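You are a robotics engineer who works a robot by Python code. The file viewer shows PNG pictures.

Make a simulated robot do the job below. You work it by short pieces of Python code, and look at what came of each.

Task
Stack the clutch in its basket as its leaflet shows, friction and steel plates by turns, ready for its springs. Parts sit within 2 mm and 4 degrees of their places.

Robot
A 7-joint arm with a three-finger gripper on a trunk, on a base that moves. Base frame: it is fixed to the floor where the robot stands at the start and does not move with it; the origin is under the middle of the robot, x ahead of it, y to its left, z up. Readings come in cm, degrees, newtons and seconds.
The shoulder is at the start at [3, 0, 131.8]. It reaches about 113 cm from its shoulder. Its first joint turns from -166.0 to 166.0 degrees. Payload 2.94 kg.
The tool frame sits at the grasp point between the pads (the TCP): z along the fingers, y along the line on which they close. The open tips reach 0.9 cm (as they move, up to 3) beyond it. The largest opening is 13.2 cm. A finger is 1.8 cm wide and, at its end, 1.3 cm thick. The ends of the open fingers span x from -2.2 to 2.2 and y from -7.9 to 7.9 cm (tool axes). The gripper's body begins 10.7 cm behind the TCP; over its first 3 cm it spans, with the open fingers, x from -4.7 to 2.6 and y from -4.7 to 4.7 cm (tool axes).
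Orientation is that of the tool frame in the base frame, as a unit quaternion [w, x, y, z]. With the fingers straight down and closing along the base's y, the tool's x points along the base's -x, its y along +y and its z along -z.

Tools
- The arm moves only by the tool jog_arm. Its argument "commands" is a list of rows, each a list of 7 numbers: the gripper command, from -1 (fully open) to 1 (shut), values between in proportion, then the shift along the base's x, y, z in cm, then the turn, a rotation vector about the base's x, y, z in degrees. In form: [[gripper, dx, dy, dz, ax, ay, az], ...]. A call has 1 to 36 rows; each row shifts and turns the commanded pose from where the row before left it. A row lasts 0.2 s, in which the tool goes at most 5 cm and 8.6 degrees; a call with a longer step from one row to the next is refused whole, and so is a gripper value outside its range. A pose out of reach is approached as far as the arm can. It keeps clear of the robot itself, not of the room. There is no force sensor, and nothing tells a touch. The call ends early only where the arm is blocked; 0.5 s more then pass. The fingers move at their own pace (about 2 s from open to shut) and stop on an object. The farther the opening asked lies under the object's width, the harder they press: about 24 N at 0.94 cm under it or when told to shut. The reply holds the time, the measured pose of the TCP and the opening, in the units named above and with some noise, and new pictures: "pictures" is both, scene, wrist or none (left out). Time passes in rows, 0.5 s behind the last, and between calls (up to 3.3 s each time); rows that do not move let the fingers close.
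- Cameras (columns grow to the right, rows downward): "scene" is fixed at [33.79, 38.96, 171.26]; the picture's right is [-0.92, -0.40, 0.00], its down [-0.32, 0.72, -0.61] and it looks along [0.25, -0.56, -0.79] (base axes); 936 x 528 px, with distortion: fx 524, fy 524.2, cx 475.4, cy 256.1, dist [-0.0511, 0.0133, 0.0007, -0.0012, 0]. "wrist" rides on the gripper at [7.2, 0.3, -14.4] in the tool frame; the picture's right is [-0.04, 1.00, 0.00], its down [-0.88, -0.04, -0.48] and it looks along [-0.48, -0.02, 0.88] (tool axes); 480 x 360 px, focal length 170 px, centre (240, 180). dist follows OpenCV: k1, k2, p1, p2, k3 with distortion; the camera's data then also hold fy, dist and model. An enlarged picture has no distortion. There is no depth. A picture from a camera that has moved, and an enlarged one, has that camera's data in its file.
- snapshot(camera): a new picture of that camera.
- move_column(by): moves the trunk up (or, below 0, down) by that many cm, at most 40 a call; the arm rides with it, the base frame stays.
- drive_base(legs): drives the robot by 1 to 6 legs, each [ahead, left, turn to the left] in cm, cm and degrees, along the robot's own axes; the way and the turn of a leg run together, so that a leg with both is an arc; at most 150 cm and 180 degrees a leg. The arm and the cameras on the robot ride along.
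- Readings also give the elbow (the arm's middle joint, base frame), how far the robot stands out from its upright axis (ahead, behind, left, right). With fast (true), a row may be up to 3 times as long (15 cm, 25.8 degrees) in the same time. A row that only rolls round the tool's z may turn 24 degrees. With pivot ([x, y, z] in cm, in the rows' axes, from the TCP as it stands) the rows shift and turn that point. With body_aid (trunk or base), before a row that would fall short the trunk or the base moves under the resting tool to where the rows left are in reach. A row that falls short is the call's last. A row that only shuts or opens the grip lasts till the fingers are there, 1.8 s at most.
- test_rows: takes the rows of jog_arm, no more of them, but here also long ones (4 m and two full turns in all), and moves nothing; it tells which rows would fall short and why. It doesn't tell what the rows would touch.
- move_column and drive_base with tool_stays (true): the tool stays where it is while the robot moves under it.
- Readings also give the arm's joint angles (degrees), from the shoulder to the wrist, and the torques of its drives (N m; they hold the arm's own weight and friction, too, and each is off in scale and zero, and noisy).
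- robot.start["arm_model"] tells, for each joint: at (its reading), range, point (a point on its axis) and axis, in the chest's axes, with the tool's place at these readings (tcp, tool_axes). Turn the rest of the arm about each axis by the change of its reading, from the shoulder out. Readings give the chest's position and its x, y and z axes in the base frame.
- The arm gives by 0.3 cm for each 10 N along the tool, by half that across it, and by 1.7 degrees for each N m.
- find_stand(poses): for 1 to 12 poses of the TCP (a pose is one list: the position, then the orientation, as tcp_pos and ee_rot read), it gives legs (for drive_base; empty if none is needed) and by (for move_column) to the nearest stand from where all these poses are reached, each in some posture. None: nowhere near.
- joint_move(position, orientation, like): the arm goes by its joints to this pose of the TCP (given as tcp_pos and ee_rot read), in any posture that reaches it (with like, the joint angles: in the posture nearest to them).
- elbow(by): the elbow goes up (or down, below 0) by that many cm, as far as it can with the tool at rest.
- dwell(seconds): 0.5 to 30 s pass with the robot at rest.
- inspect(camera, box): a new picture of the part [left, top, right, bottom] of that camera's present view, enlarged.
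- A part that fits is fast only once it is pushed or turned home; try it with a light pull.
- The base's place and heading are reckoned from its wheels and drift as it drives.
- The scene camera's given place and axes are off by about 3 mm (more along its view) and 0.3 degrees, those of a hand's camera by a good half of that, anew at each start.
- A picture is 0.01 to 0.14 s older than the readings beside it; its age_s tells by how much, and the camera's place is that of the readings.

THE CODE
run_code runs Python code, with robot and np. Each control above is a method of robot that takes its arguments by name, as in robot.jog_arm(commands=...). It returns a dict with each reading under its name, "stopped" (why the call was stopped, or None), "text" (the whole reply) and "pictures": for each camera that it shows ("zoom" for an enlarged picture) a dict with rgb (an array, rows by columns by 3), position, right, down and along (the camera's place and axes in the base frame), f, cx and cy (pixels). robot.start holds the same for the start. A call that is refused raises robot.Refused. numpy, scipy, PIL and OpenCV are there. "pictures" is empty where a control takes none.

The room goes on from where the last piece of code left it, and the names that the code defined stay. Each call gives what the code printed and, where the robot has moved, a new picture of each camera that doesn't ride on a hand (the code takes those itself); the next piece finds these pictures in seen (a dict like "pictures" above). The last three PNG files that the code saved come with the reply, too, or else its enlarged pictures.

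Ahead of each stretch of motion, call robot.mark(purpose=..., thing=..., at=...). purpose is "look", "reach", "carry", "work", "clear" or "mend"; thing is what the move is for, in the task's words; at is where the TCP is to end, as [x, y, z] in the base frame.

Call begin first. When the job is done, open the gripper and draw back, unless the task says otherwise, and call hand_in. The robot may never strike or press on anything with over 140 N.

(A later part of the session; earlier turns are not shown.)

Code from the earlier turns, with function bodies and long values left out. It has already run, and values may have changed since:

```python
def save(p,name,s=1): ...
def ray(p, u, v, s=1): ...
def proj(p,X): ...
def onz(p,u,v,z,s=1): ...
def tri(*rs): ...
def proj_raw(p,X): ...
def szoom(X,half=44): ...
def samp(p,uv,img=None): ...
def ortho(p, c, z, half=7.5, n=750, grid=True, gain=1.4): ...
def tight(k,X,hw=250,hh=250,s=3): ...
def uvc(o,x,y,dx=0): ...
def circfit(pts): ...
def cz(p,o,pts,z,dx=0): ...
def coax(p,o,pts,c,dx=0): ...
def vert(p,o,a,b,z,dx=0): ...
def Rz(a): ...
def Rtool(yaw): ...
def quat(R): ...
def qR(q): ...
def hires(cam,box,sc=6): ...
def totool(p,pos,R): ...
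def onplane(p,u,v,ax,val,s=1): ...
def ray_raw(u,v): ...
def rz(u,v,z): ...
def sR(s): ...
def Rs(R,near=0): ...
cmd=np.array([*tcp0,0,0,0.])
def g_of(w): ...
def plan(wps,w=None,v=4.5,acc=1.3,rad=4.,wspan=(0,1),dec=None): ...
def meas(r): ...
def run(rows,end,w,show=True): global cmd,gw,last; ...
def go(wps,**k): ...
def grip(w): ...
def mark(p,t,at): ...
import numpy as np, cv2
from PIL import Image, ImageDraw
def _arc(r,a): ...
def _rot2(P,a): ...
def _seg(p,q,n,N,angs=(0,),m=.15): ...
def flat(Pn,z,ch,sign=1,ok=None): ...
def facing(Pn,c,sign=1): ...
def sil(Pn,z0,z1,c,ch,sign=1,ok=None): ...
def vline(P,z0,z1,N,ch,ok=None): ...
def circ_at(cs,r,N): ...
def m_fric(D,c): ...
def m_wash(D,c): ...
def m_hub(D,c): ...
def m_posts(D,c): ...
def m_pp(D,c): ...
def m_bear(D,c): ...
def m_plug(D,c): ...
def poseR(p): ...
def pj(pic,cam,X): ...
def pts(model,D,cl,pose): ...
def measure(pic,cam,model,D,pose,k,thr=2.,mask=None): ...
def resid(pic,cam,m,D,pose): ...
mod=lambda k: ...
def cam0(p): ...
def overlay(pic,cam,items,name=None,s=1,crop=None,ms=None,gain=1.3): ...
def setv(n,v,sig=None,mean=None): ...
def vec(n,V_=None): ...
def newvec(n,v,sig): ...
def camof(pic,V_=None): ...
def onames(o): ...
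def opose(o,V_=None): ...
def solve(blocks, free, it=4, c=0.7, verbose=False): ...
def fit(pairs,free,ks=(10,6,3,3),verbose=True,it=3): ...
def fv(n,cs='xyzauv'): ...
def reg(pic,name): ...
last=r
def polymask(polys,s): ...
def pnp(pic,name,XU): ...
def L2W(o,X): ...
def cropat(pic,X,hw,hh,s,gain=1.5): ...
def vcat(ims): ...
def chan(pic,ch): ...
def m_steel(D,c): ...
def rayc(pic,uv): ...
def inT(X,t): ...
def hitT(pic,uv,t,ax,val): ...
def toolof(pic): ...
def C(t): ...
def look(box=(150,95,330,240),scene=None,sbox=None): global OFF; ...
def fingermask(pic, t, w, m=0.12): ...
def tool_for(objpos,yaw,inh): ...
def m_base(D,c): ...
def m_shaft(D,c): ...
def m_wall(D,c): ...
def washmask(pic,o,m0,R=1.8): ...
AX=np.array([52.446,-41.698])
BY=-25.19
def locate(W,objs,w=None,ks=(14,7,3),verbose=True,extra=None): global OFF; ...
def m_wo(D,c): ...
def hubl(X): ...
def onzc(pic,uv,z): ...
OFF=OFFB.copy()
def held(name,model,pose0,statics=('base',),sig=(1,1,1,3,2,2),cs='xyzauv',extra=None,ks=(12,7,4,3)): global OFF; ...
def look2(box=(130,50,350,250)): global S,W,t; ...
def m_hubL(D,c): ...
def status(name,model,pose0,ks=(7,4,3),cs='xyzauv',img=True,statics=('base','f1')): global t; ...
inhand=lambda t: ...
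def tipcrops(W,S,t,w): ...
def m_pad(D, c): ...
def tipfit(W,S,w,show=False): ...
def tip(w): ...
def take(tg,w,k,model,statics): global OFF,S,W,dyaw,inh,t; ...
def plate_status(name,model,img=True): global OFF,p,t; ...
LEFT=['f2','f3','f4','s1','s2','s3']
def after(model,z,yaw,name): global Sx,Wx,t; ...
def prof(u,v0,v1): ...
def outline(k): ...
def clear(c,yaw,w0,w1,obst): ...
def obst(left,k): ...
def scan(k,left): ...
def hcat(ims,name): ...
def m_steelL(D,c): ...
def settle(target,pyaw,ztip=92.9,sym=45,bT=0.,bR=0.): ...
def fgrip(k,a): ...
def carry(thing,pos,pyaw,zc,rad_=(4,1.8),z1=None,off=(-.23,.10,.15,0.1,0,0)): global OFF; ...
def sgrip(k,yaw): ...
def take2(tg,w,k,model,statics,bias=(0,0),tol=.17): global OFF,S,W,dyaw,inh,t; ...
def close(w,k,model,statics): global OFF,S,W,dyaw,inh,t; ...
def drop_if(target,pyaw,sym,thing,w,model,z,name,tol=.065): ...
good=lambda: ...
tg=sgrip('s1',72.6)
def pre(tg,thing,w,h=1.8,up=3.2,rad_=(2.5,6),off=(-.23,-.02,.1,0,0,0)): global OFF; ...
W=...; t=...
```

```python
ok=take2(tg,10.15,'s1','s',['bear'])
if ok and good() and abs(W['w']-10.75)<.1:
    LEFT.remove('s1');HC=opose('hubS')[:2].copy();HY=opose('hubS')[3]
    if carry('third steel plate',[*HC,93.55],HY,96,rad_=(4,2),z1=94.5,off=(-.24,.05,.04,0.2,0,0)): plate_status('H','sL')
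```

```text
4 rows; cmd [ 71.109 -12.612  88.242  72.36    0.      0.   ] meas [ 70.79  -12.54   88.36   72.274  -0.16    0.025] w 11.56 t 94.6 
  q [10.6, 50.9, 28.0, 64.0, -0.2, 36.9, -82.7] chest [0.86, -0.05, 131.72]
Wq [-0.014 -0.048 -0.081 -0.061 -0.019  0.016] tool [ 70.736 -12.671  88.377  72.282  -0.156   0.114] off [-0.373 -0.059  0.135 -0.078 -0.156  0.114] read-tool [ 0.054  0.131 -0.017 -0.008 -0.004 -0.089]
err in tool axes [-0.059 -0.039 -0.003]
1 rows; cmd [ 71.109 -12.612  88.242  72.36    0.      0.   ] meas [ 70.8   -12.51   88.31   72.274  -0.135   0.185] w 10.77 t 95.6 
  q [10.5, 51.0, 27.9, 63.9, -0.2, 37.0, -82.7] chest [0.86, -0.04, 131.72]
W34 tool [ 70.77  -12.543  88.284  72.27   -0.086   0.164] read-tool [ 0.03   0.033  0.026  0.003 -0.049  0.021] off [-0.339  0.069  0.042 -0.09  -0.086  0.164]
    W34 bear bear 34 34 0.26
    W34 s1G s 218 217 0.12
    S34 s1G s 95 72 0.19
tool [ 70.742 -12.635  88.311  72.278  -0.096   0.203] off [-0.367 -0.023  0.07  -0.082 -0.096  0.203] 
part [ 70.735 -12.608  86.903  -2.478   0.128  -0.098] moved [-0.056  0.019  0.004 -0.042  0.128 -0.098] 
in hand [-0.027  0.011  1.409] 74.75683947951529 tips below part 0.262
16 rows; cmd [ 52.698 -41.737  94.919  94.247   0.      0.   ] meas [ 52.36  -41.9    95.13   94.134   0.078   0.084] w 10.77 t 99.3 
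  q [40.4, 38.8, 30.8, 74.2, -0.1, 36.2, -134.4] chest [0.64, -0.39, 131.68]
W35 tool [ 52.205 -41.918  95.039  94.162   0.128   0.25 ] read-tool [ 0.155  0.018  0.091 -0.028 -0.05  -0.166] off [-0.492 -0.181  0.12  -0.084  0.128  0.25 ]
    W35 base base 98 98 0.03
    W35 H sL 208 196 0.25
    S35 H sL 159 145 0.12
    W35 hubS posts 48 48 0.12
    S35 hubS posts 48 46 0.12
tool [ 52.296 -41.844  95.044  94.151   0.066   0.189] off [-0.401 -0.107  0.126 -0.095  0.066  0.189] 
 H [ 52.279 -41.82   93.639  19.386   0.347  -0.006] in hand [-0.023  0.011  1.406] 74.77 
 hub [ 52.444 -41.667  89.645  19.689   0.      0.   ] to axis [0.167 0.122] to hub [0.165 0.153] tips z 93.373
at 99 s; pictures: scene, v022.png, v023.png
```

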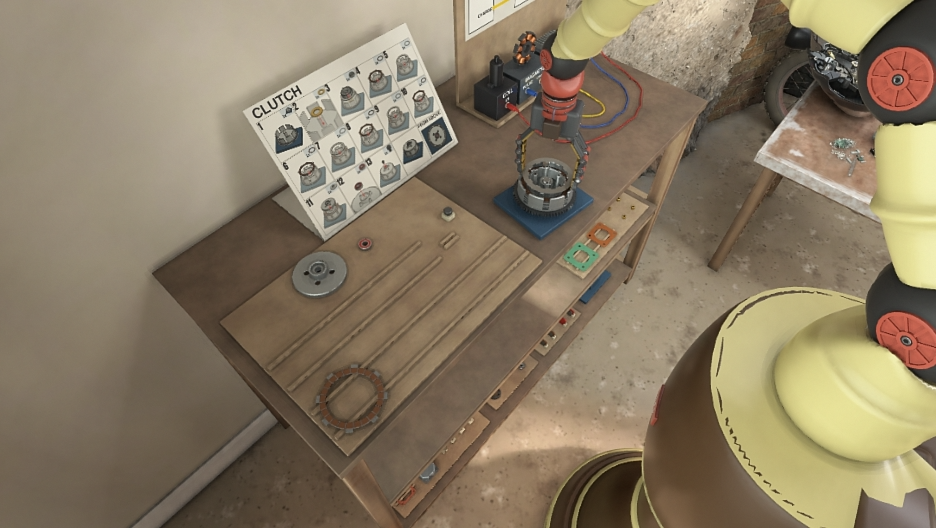

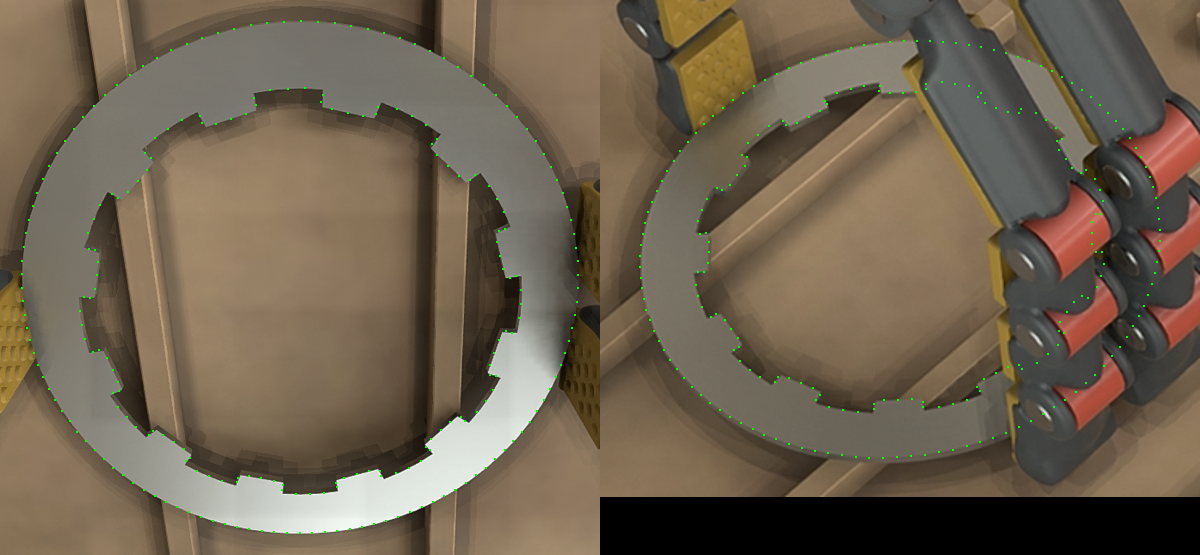

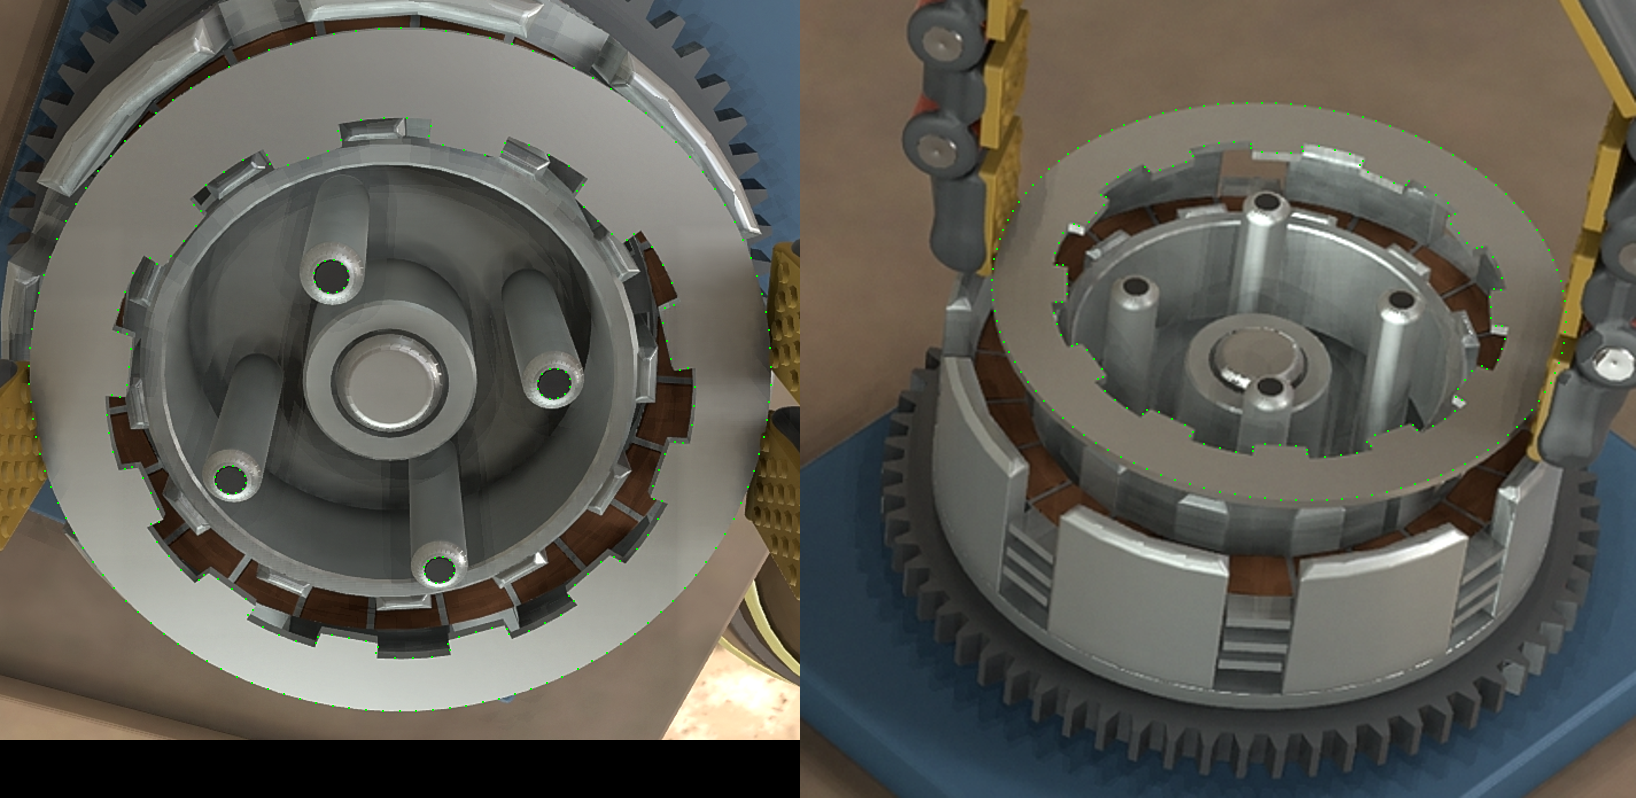

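```python
settle(HC,HY,ztip=92.9,sym=30,bT=-.11,bR=.02)
plate_status('H','sL')
drop_if(HC,HY,30,'third steel plate',11.8,'sL',91.39,'T3')
```

```text
move [0.112 0.061] -0.47321298941106704 0.30358228826914413
3 rows; cmd [ 52.81  -41.676  94.446  94.55    0.      0.   ] meas [ 52.56  -41.7    94.46   94.62    0.324   0.013] w 10.77 t 101.0 
  q [40.3, 39.3, 30.9, 73.9, 0.6, 35.8, -135.5] chest [0.66, -0.4, 131.68]
W36 tool [ 52.636 -41.832  94.461  94.679   0.401  -0.211] read-tool [-0.076  0.132 -0.001 -0.059 -0.077  0.224] off [-0.174 -0.156  0.015  0.129  0.401 -0.211]
    W36 base base 99 99 0.05
    W36 H sL 200 184 0.29
    S36 H sL 142 119 0.16
    W36 hubS posts 48 48 0.12
    S36 hubS posts 48 46 0.12
tool [ 52.472 -41.739  94.492  94.665   0.348  -0.143] off [-0.338 -0.062  0.046  0.115  0.348 -0.143] 
 H [ 52.461 -41.708  93.087  19.924   0.649  -0.36 ] in hand [-0.023  0.013  1.405] 74.74 
 hub [ 52.443 -41.666  89.646  19.693   0.      0.   ] to axis [-0.015  0.01 ] to hub [-0.017  0.042] tips z 92.82
err 0.05056668426255267 -0.23422946318870075 92.82036046976432
1 rows; cmd [ 52.81  -41.676  94.446  94.55    0.      0.   ] meas [ 52.49  -41.7    94.64   94.62   -0.071  -0.246] w 11.74 t 102.0 
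  q [40.2, 39.0, 31.0, 74.2, 0.3, 35.3, -135.1] chest [0.65, -0.39, 131.68]
Wx [-0.022 -0.013  0.017  0.004  0.029 -0.024] tool [ 52.507 -41.688  94.563  94.668  -0.049  -0.279] off [-0.303 -0.012  0.117  0.118 -0.049 -0.279] read-tool [-0.017 -0.012  0.077 -0.048 -0.023  0.033]
hub [ 52.442 -41.669  89.647  19.689   0.      0.   ]
    Wx T3 sL 152 130 0.29
    Sx T3 sL 101 85 0.28
T3 [ 52.44  -41.625  91.397  20.115   0.022  -0.053] to axis [ 0.006 -0.073]
at 102 s; pictures: scene, v024.png, v025.png
```

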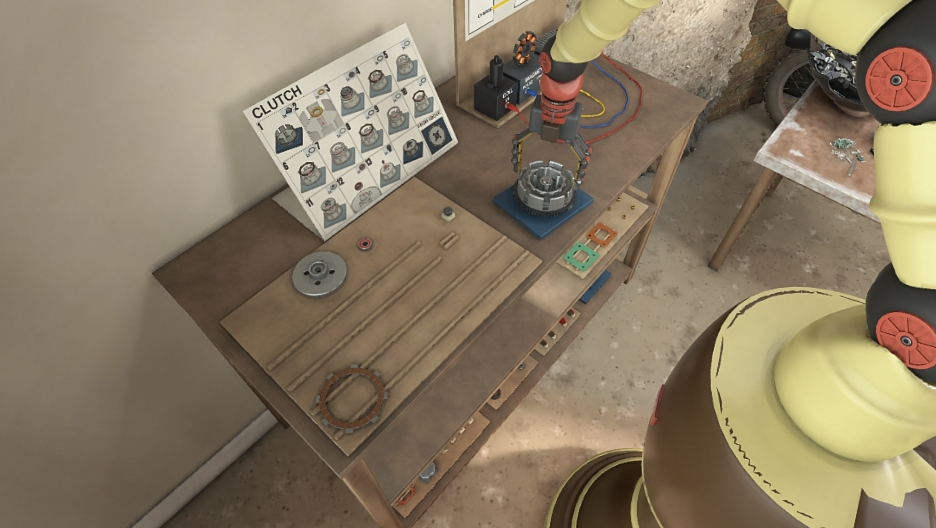

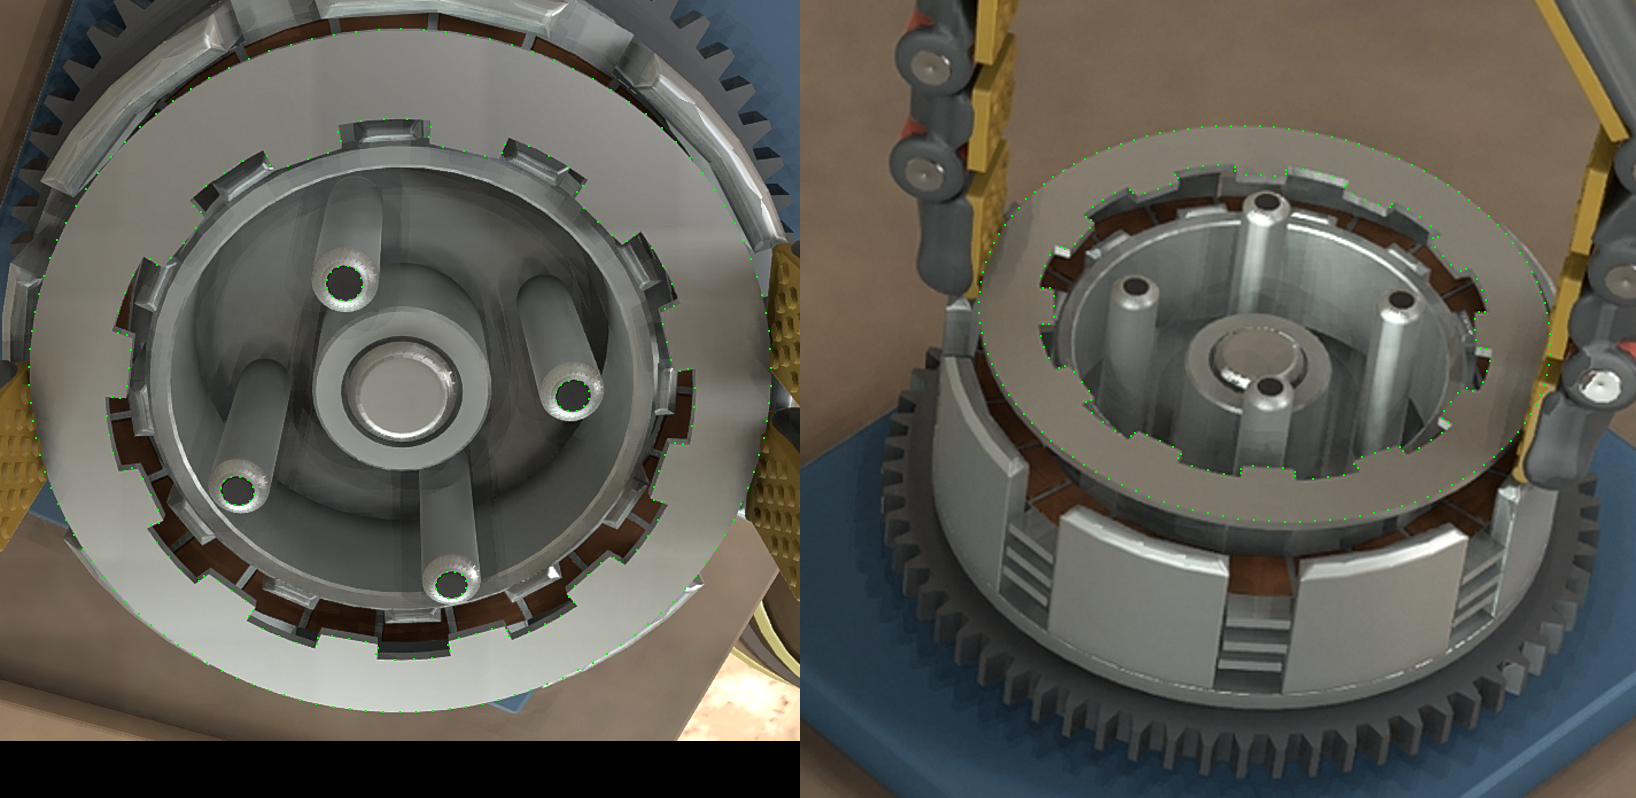

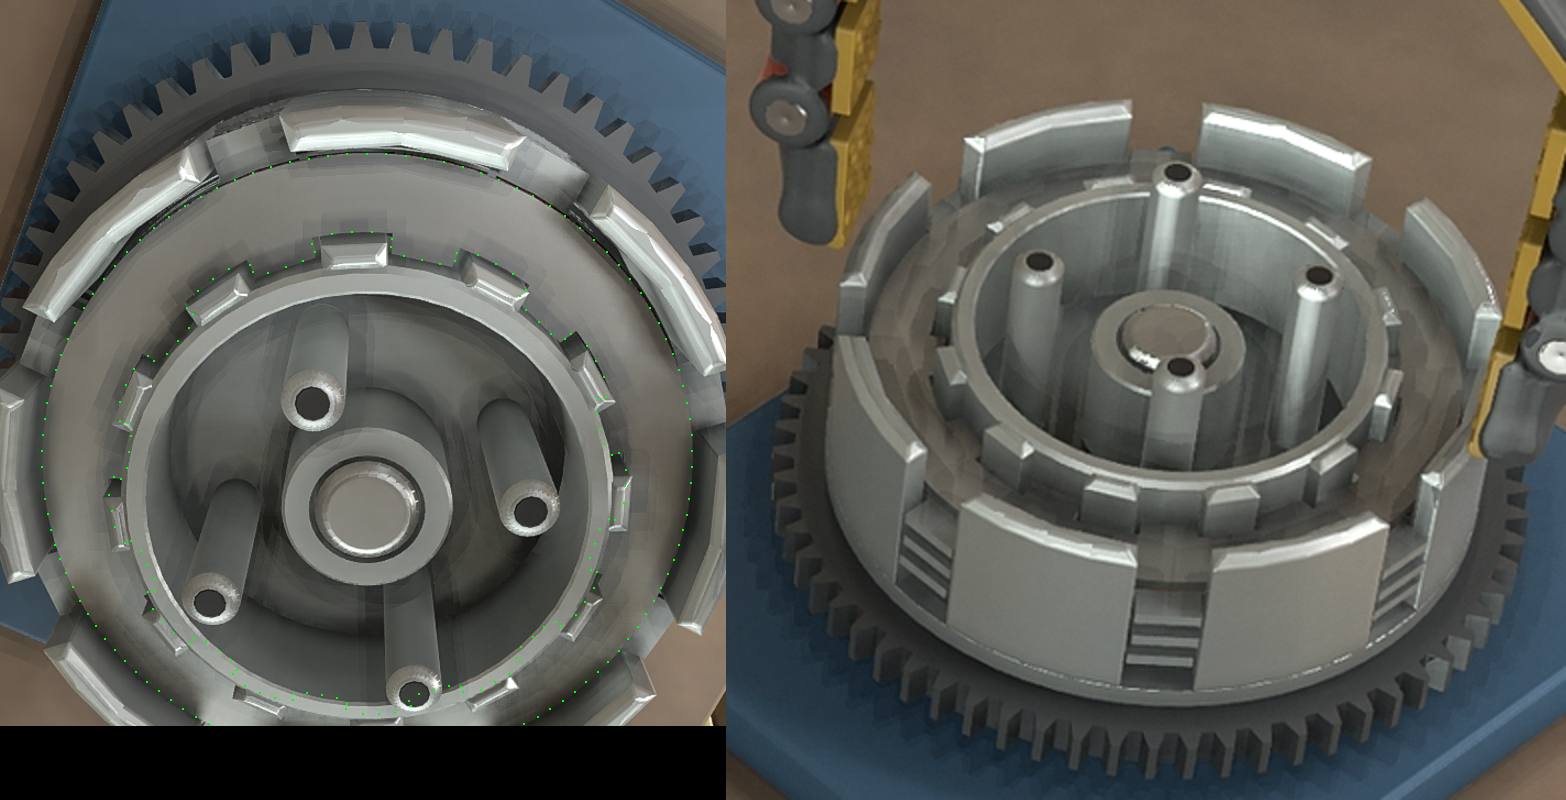

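```python
tg=fgrip('f4',112.5);print(tg,clear(tg[:2],tg[3],12.1,11.15,obst(LEFT,'f4')))
if pre(tg,'fourth friction plate',12.15,off=(-.25,0,.1,0,0,0)):
    W,S,t=look((110,50,370,250));t=locate(W,['f4'])
    hcat([overlay(W,camof(W),[('f',opose('f4'))],s=.5),Image.fromarray(S['rgb']).resize((700,540))],'a.png')
    print('to go',tg[:3]-t[:3])
```

```text
[66.462 15.429 88.242 95.06 ] (np.float64(1.17), 'rail')
19 rows; cmd [66.712 15.429 89.942 95.06   0.     0.   ] meas [66.51  15.61  90.14  95.106 -0.007  0.162] w 12.08 t 107.0 
  q [-13.7, 43.8, 31.8, 70.5, 0.2, 33.6, -81.6] chest [0.77, 0.37, 131.65]
W37 tool [66.384 15.469 89.994 95.089  0.099  0.067] read-tool [ 0.126  0.141  0.146  0.017 -0.106  0.095] off [-0.327  0.04   0.052  0.029  0.099  0.067]
    W37 f4 f 413 406 0.24
W37 [ 0.02   0.114 -0.066 -0.036 -0.021 -0.031] tool [66.356 15.528 90.102 95.072  0.061  0.099] off [-0.356  0.099  0.16   0.012  0.061  0.099] read-tool [ 0.154  0.082  0.038  0.034 -0.068  0.063]
to go [ 0.106 -0.099 -1.86 ]
at 107 s; pictures: scene, v026.png
```

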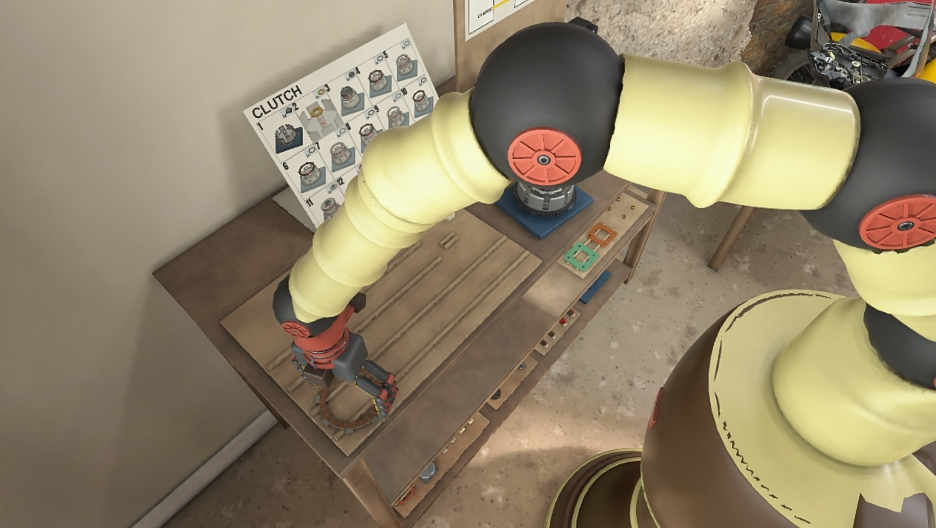

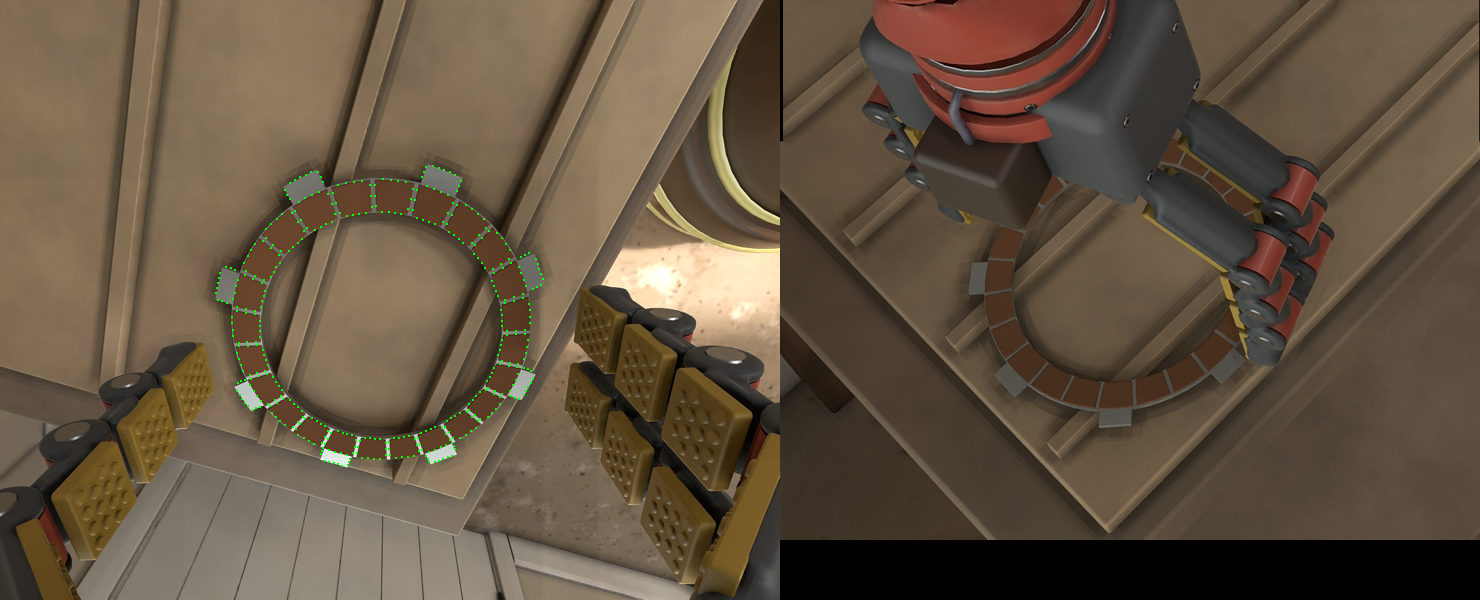

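```python
ok=take2(tg,10.55,'f4','f',[],bias=(0,.07),tol=.25)
if ok and good() and abs(W['w']-11.15)<.1:
    LEFT.remove('f4')
    if carry('fourth friction plate',[*AX+[0,.015],93.55],BY,96,rad_=(4,2),z1=93.5,off=(-.28,.04,.06,0.2,0,0)): plate_status('H','f')
```

```text
4 rows; cmd [66.818 15.401 88.081 95.048  0.     0.   ] meas [66.53  15.39  88.1   95.106 -0.085  0.077] w 12.08 t 108.1 
  q [-13.6, 46.0, 31.9, 69.1, 0.2, 32.7, -81.6] chest [0.78, 0.37, 131.65]
Wq [-0.024 -0.038 -0.148 -0.031 -0.033  0.03 ] tool [66.489 15.392 88.234 95.053 -0.     0.099] off [-0.329 -0.008  0.153  0.004 -0.     0.099] read-tool [ 0.041 -0.002 -0.134  0.053 -0.084 -0.022]
err in tool axes [-0.039  0.024 -0.008]
1 rows; cmd [66.818 15.401 88.081 95.048  0.     0.   ] meas [66.56  15.4   88.15  95.106 -0.007  0.162] w 11.19 t 109.2 
  q [-13.7, 46.1, 31.8, 69.0, 0.0, 32.9, -81.4] chest [0.77, 0.36, 131.65]
W38 tool [66.521 15.508 88.208 94.946 -0.031  0.193] read-tool [ 0.039 -0.108 -0.058  0.159  0.024 -0.031] off [-0.297  0.107  0.127 -0.102 -0.031  0.193]
    W38 f4G f 387 377 0.23
    S38 f4G f 123 120 0.19
tool [66.462 15.384 88.243 94.998 -0.069  0.209] off [-0.356 -0.016  0.162 -0.05  -0.069  0.209] 
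part [ 66.638  15.434  86.945 -17.498   0.005   0.136] moved [-0.008 -0.012  0.047 -0.058  0.005  0.136] 
in hand [-0.035 -0.185  1.298] 112.496292688805 tips below part 0.22
21 rows; cmd [ 52.539 -41.749  94.788  87.106   0.      0.   ] meas [ 52.37  -41.66   94.78   87.      0.166   0.158] w 11.19 t 114.4 
  q [40.3, 38.4, 31.8, 73.7, 0.2, 36.1, -127.5] chest [0.72, -0.32, 131.61]
W39 tool [ 52.337 -41.789  94.775  87.056   0.269   0.027] read-tool [ 0.033  0.129  0.005 -0.056 -0.103  0.131] off [-0.202 -0.039 -0.013 -0.05   0.269  0.027]
    W39 base base 87 87 0.03
    W39 H f 368 368 0.24
    S39 H f 337 337 0.21
    W39 hubS posts 48 48 0.12
    S39 hubS posts 48 46 0.11
tool [ 52.299 -41.779  94.861  87.063   0.228   0.059] off [-0.24  -0.03   0.073 -0.043  0.228  0.059] 
 H [ 52.484 -41.749  93.561 -25.428   0.241  -0.011] in hand [-0.035 -0.185  1.3  ] 112.49 
 hub [ 52.442 -41.668  89.647  19.683   0.      0.   ] to axis [-0.038  0.051] to hub [-0.042  0.081] tips z 93.342
at 114 s; pictures: scene, v027.png, v028.png
```

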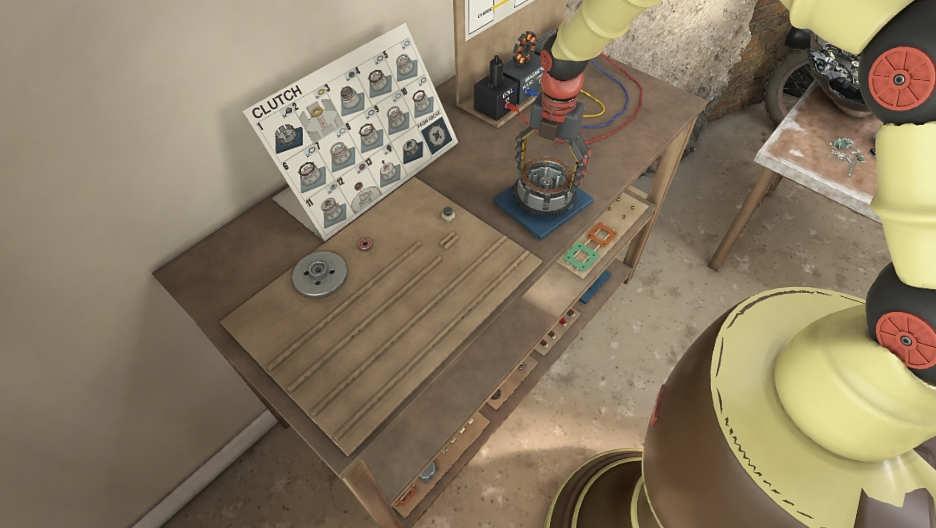

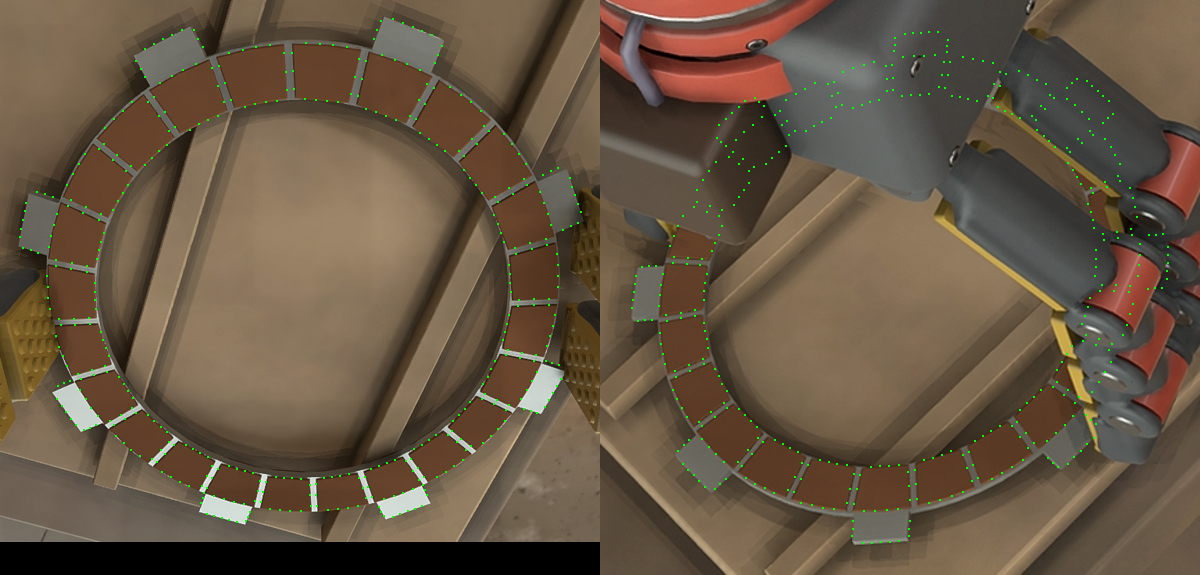

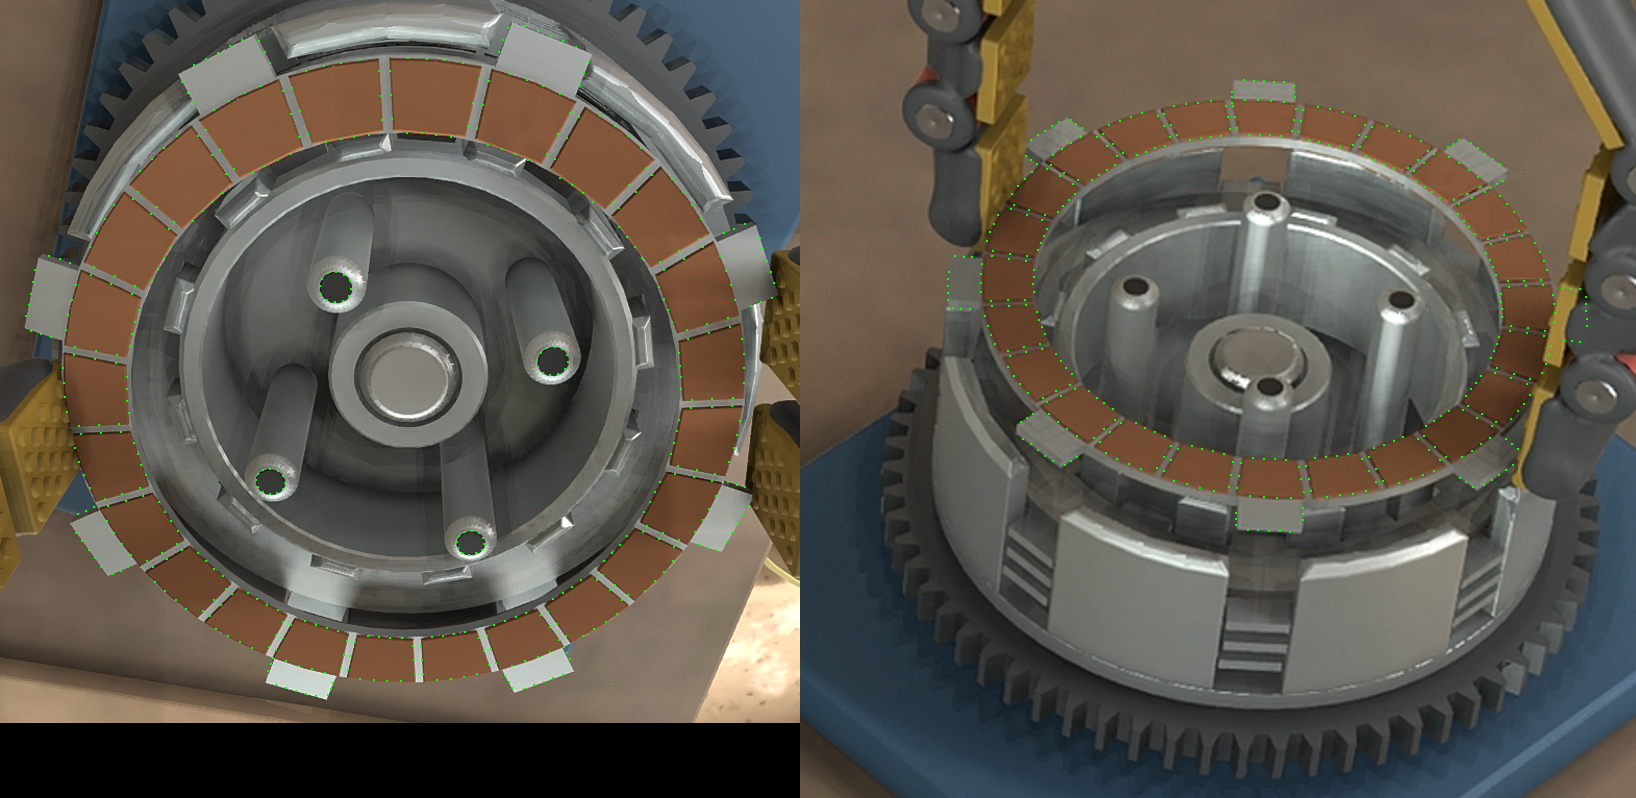

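```python
settle(AX+[0,.01],BY,ztip=92.92,bT=-.015,bR=.015)
plate_status('H','f')
drop_if(AX+[0,.01],BY,45,'fourth friction plate',12.2,'f',91.6,'F4',tol=.068)
```

```text
move [-0.036  0.039] -0.4224637992314655 0.23840391134570282
3 rows; cmd [ 52.503 -41.71   94.366  87.345   0.      0.   ] meas [ 52.31  -41.64   94.43   87.407   0.004   0.162] w 11.19 t 115.6 
  q [40.3, 39.2, 30.5, 74.7, 0.1, 35.3, -127.8] chest [0.73, -0.32, 131.61]
W40 tool [ 52.163 -41.709  94.431  87.511   0.01    0.096] read-tool [ 0.147  0.069 -0.001 -0.104 -0.007  0.066] off [-0.341  0.001  0.066  0.167  0.01   0.096]
    W40 base base 87 87 0.04
    W40 H f 368 361 0.25
    S40 H f 334 330 0.21
    W40 hubS posts 48 48 0.14
    S40 hubS posts 48 46 0.11
tool [ 52.178 -41.569  94.419  87.43    0.053   0.06 ] off [-0.325  0.141  0.053  0.086  0.053  0.06 ] 
 H [ 52.363 -41.542  93.118 -25.064   0.078  -0.023] in hand [-0.035 -0.185  1.301] 112.49 
 hub [ 52.444 -41.667  89.649  19.686   0.      0.   ] to axis [ 0.083 -0.156] to hub [ 0.081 -0.125] tips z 92.9
err 0.16825948972926302 -0.12583249604904267 92.90046767811995
held back
at 116 s; pictures: scene, v029.png
```

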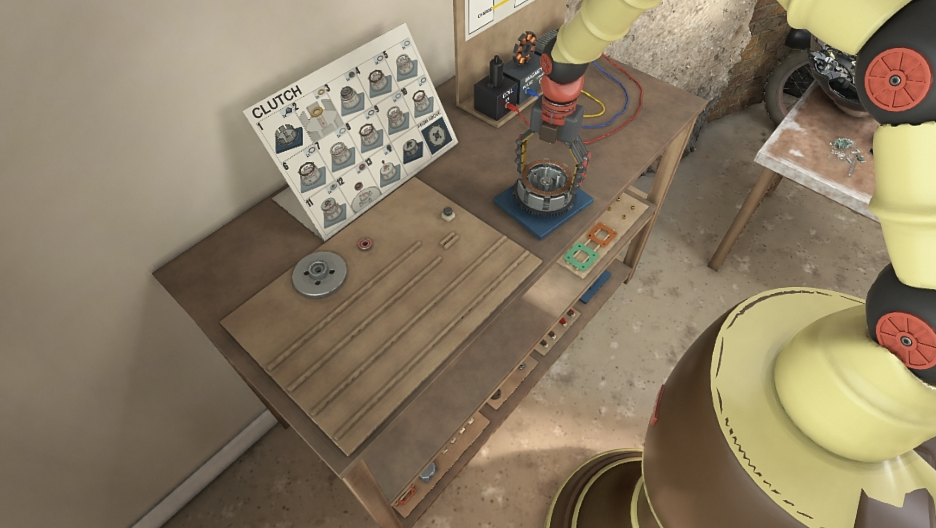

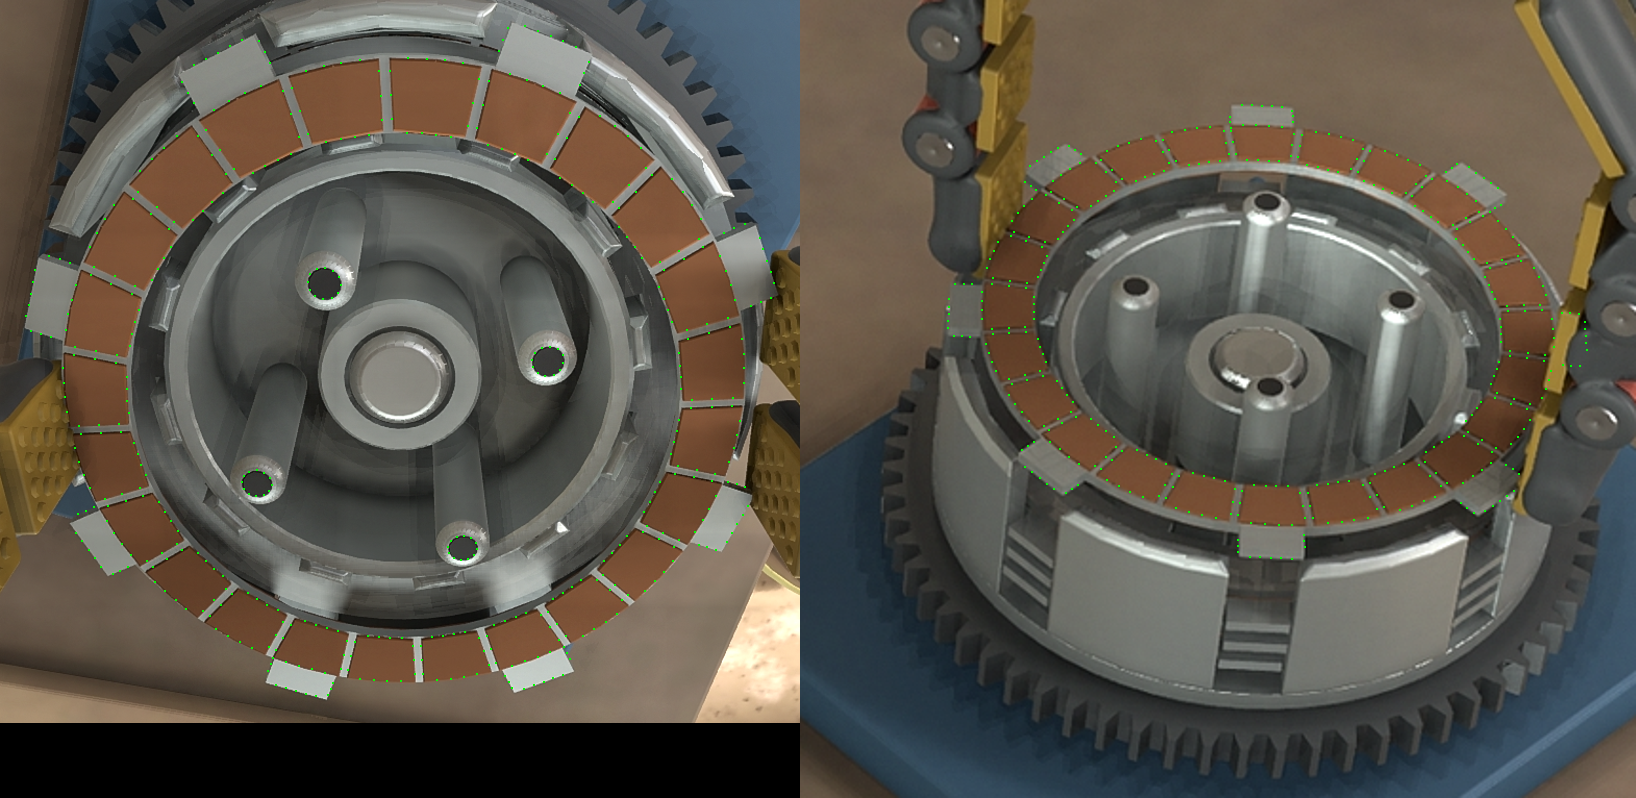

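```python
go([cmd+[.065,-.105,0,0,0,0]],acc=.1,dec=.1)
plate_status('H','f')
drop_if(AX+[0,.01],BY,45,'fourth friction plate',12.2,'f',91.6,'F4',tol=.068)
```

```text
3 rows; cmd [ 52.568 -41.815  94.366  87.345   0.      0.   ] meas [ 52.36  -41.74   94.42   87.407  -0.079   0.083] w 11.19 t 116.7 
  q [40.3, 39.4, 30.5, 74.6, 0.1, 35.4, -127.8] chest [0.72, -0.31, 131.61]
W41 tool [ 52.343 -41.71   94.386  87.53    0.123   0.086] read-tool [ 0.017 -0.03   0.034 -0.123 -0.202 -0.003] off [-0.225  0.105  0.02   0.185  0.123  0.086]
    W41 base base 87 87 0.05
    W41 H f 367 365 0.24
    S41 H f 333 331 0.19
    W41 hubS posts 48 48 0.12
    S41 hubS posts 48 46 0.11
tool [ 52.26  -41.695  94.413  87.43    0.073   0.04 ] off [-0.309  0.119  0.048  0.086  0.073  0.04 ] 
 H [ 52.445 -41.667  93.112 -25.065   0.084  -0.052] in hand [-0.035 -0.185  1.301] 112.49 
 hub [ 52.444 -41.67   89.645  19.691   0.      0.   ] to axis [ 0.001 -0.031] to hub [-0.001 -0.002] tips z 92.895
err 0.020796068627774597 -0.12542294900129747 92.89501585254091
1 rows; cmd [ 52.568 -41.815  94.366  87.345   0.      0.   ] meas [ 52.4   -41.79   94.42   87.407   0.004   0.162] w 12.15 t 117.6 
  q [40.3, 39.5, 30.4, 74.4, 0.1, 35.6, -127.8] chest [0.72, -0.31, 131.61]
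Wx [ 0.122  0.047 -0.106  0.021 -0.058  0.013] tool [ 52.32  -41.753  94.404  87.39    0.069   0.199] off [-0.248  0.062  0.038  0.045  0.069  0.199] read-tool [ 0.08  -0.037  0.016  0.017 -0.065 -0.037]
hub [ 52.457 -41.668  89.645  19.666   0.      0.   ]
    Wx F4 f 335 328 0.25
    Sx F4 f 275 275 0.25
F4 [ 52.493 -41.727  91.599 -25.201  -0.033   0.015] to axis [-0.047  0.029]
at 118 s; pictures: scene, v030.png, v031.png
```

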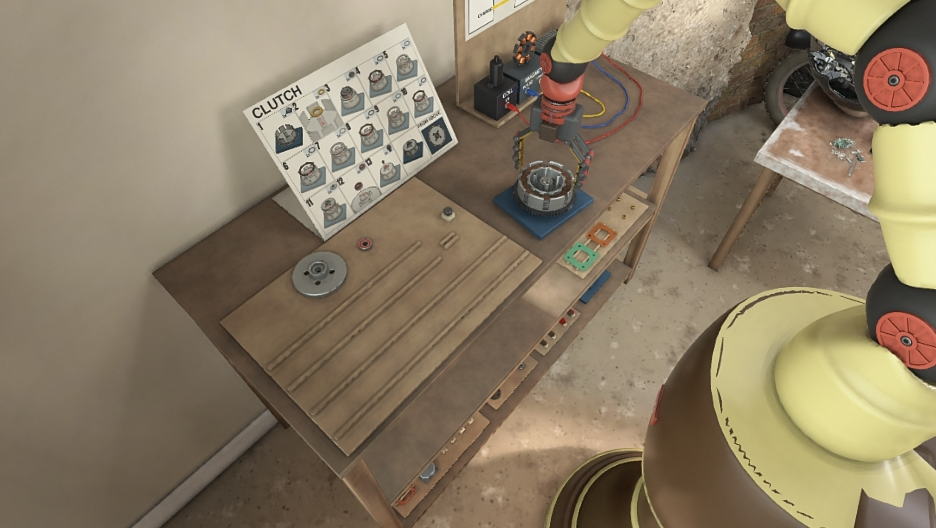

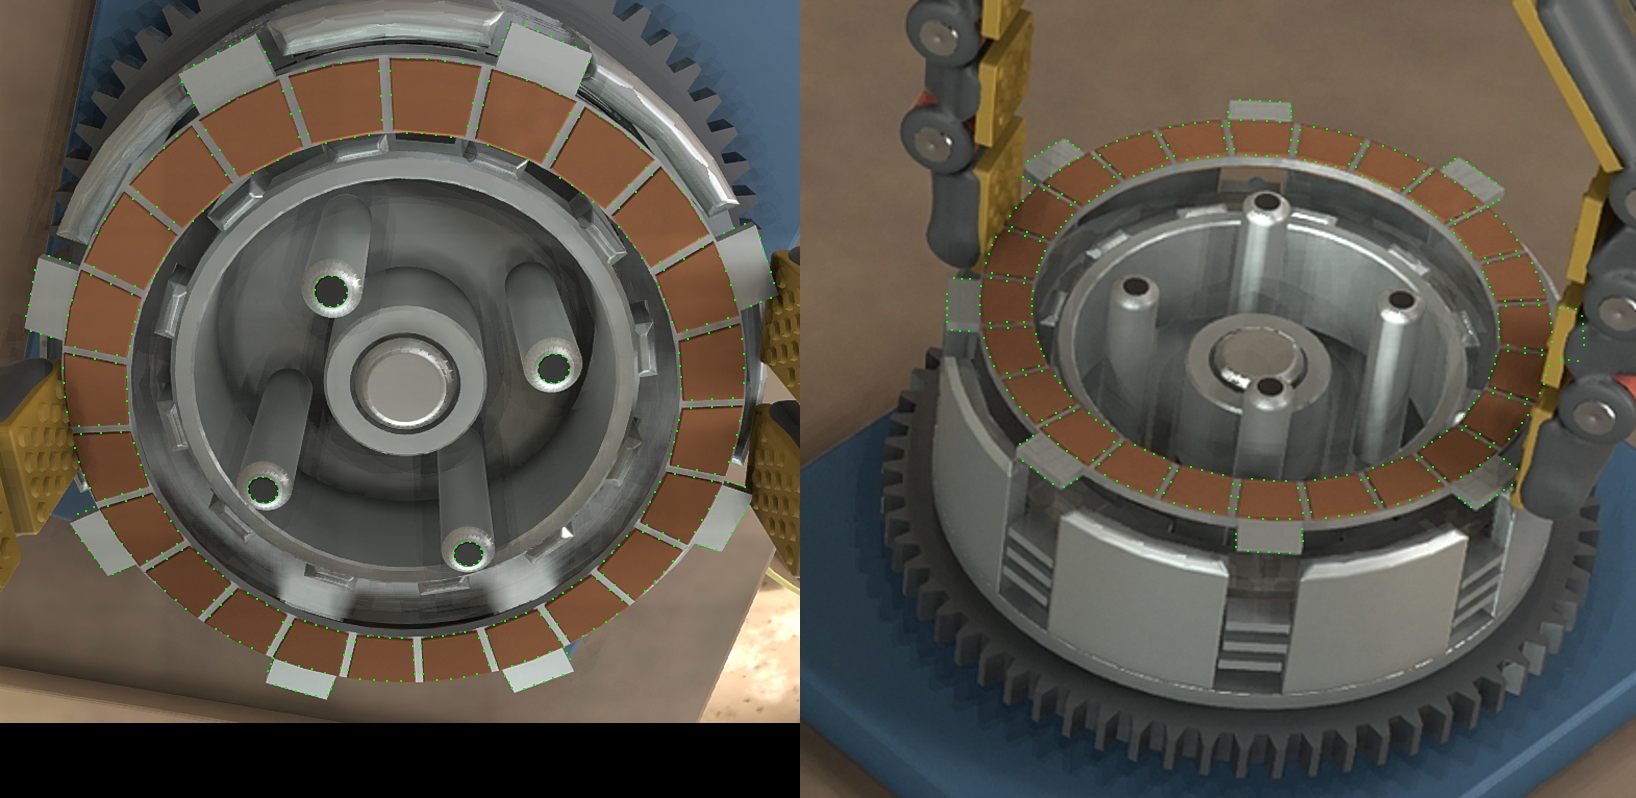

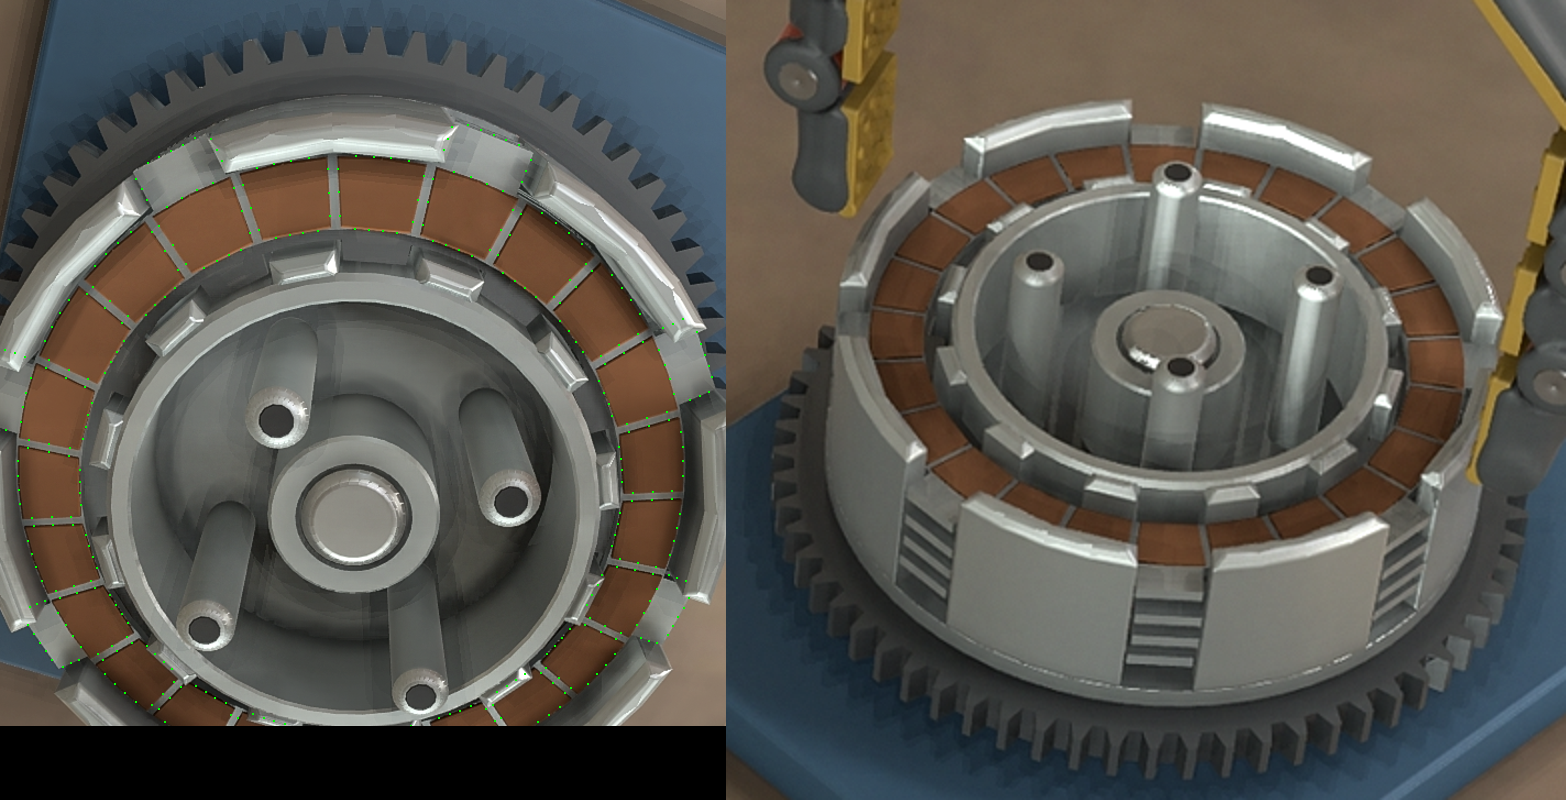

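```python
pp=opose('pp');print(pp)
tg=np.r_[pp[:2],pp[2]+.98-.62+tip(10.77),pp[3]+60];print(tg)
if pre(tg,'pressure plate',11.8,h=2.2,off=(-.25,0,.1,0,0,0)):
    W,S,t=look((110,40,370,250));t=locate(W,['pp','bear'])
    overlay(W,camof(W),[('pp',opose('pp')),('bear',opose('bear'))],'v_pp.png');save(S,'v_pps.png')
    print('to go',tg[:3]-t[:3],last['trunk travel left (down, up)'])
```

```text
[86.382 -4.123 86.16  27.577  0.     0.   ]
[86.382 -4.123 88.191 87.577]
17 rows; cmd [86.632 -4.123 90.291 87.577  0.     0.   ] meas [86.31  -4.26  90.38  87.569  0.079 -0.083] w 11.84 t 122.2 
  q [3.0, 76.9, 9.1, 33.1, 0.3, 60.4, -90.7] chest [1.01, 0.13, 131.75]
W42 tool [86.149 -4.177 90.255 87.528  0.256 -0.173] read-tool [ 0.161 -0.083  0.125  0.041 -0.176  0.09 ] off [-0.483 -0.053 -0.036 -0.049  0.256 -0.173]
    W42 pp pp 110 91 0.33
    W42 bear bear 60 55 0.76
W42 [-0.02  -0.038 -0.147  0.01  -0.056  0.108] tool [86.144 -4.278 90.368 87.65   0.265 -0.176] off [-0.488 -0.155  0.077  0.073  0.265 -0.176] read-tool [ 0.166  0.018  0.012 -0.081 -0.186  0.093]
to go [ 0.238  0.155 -2.177] [-38.1, 15.9]
at 122 s; pictures: scene, v_pp.png, v_pps.png
```

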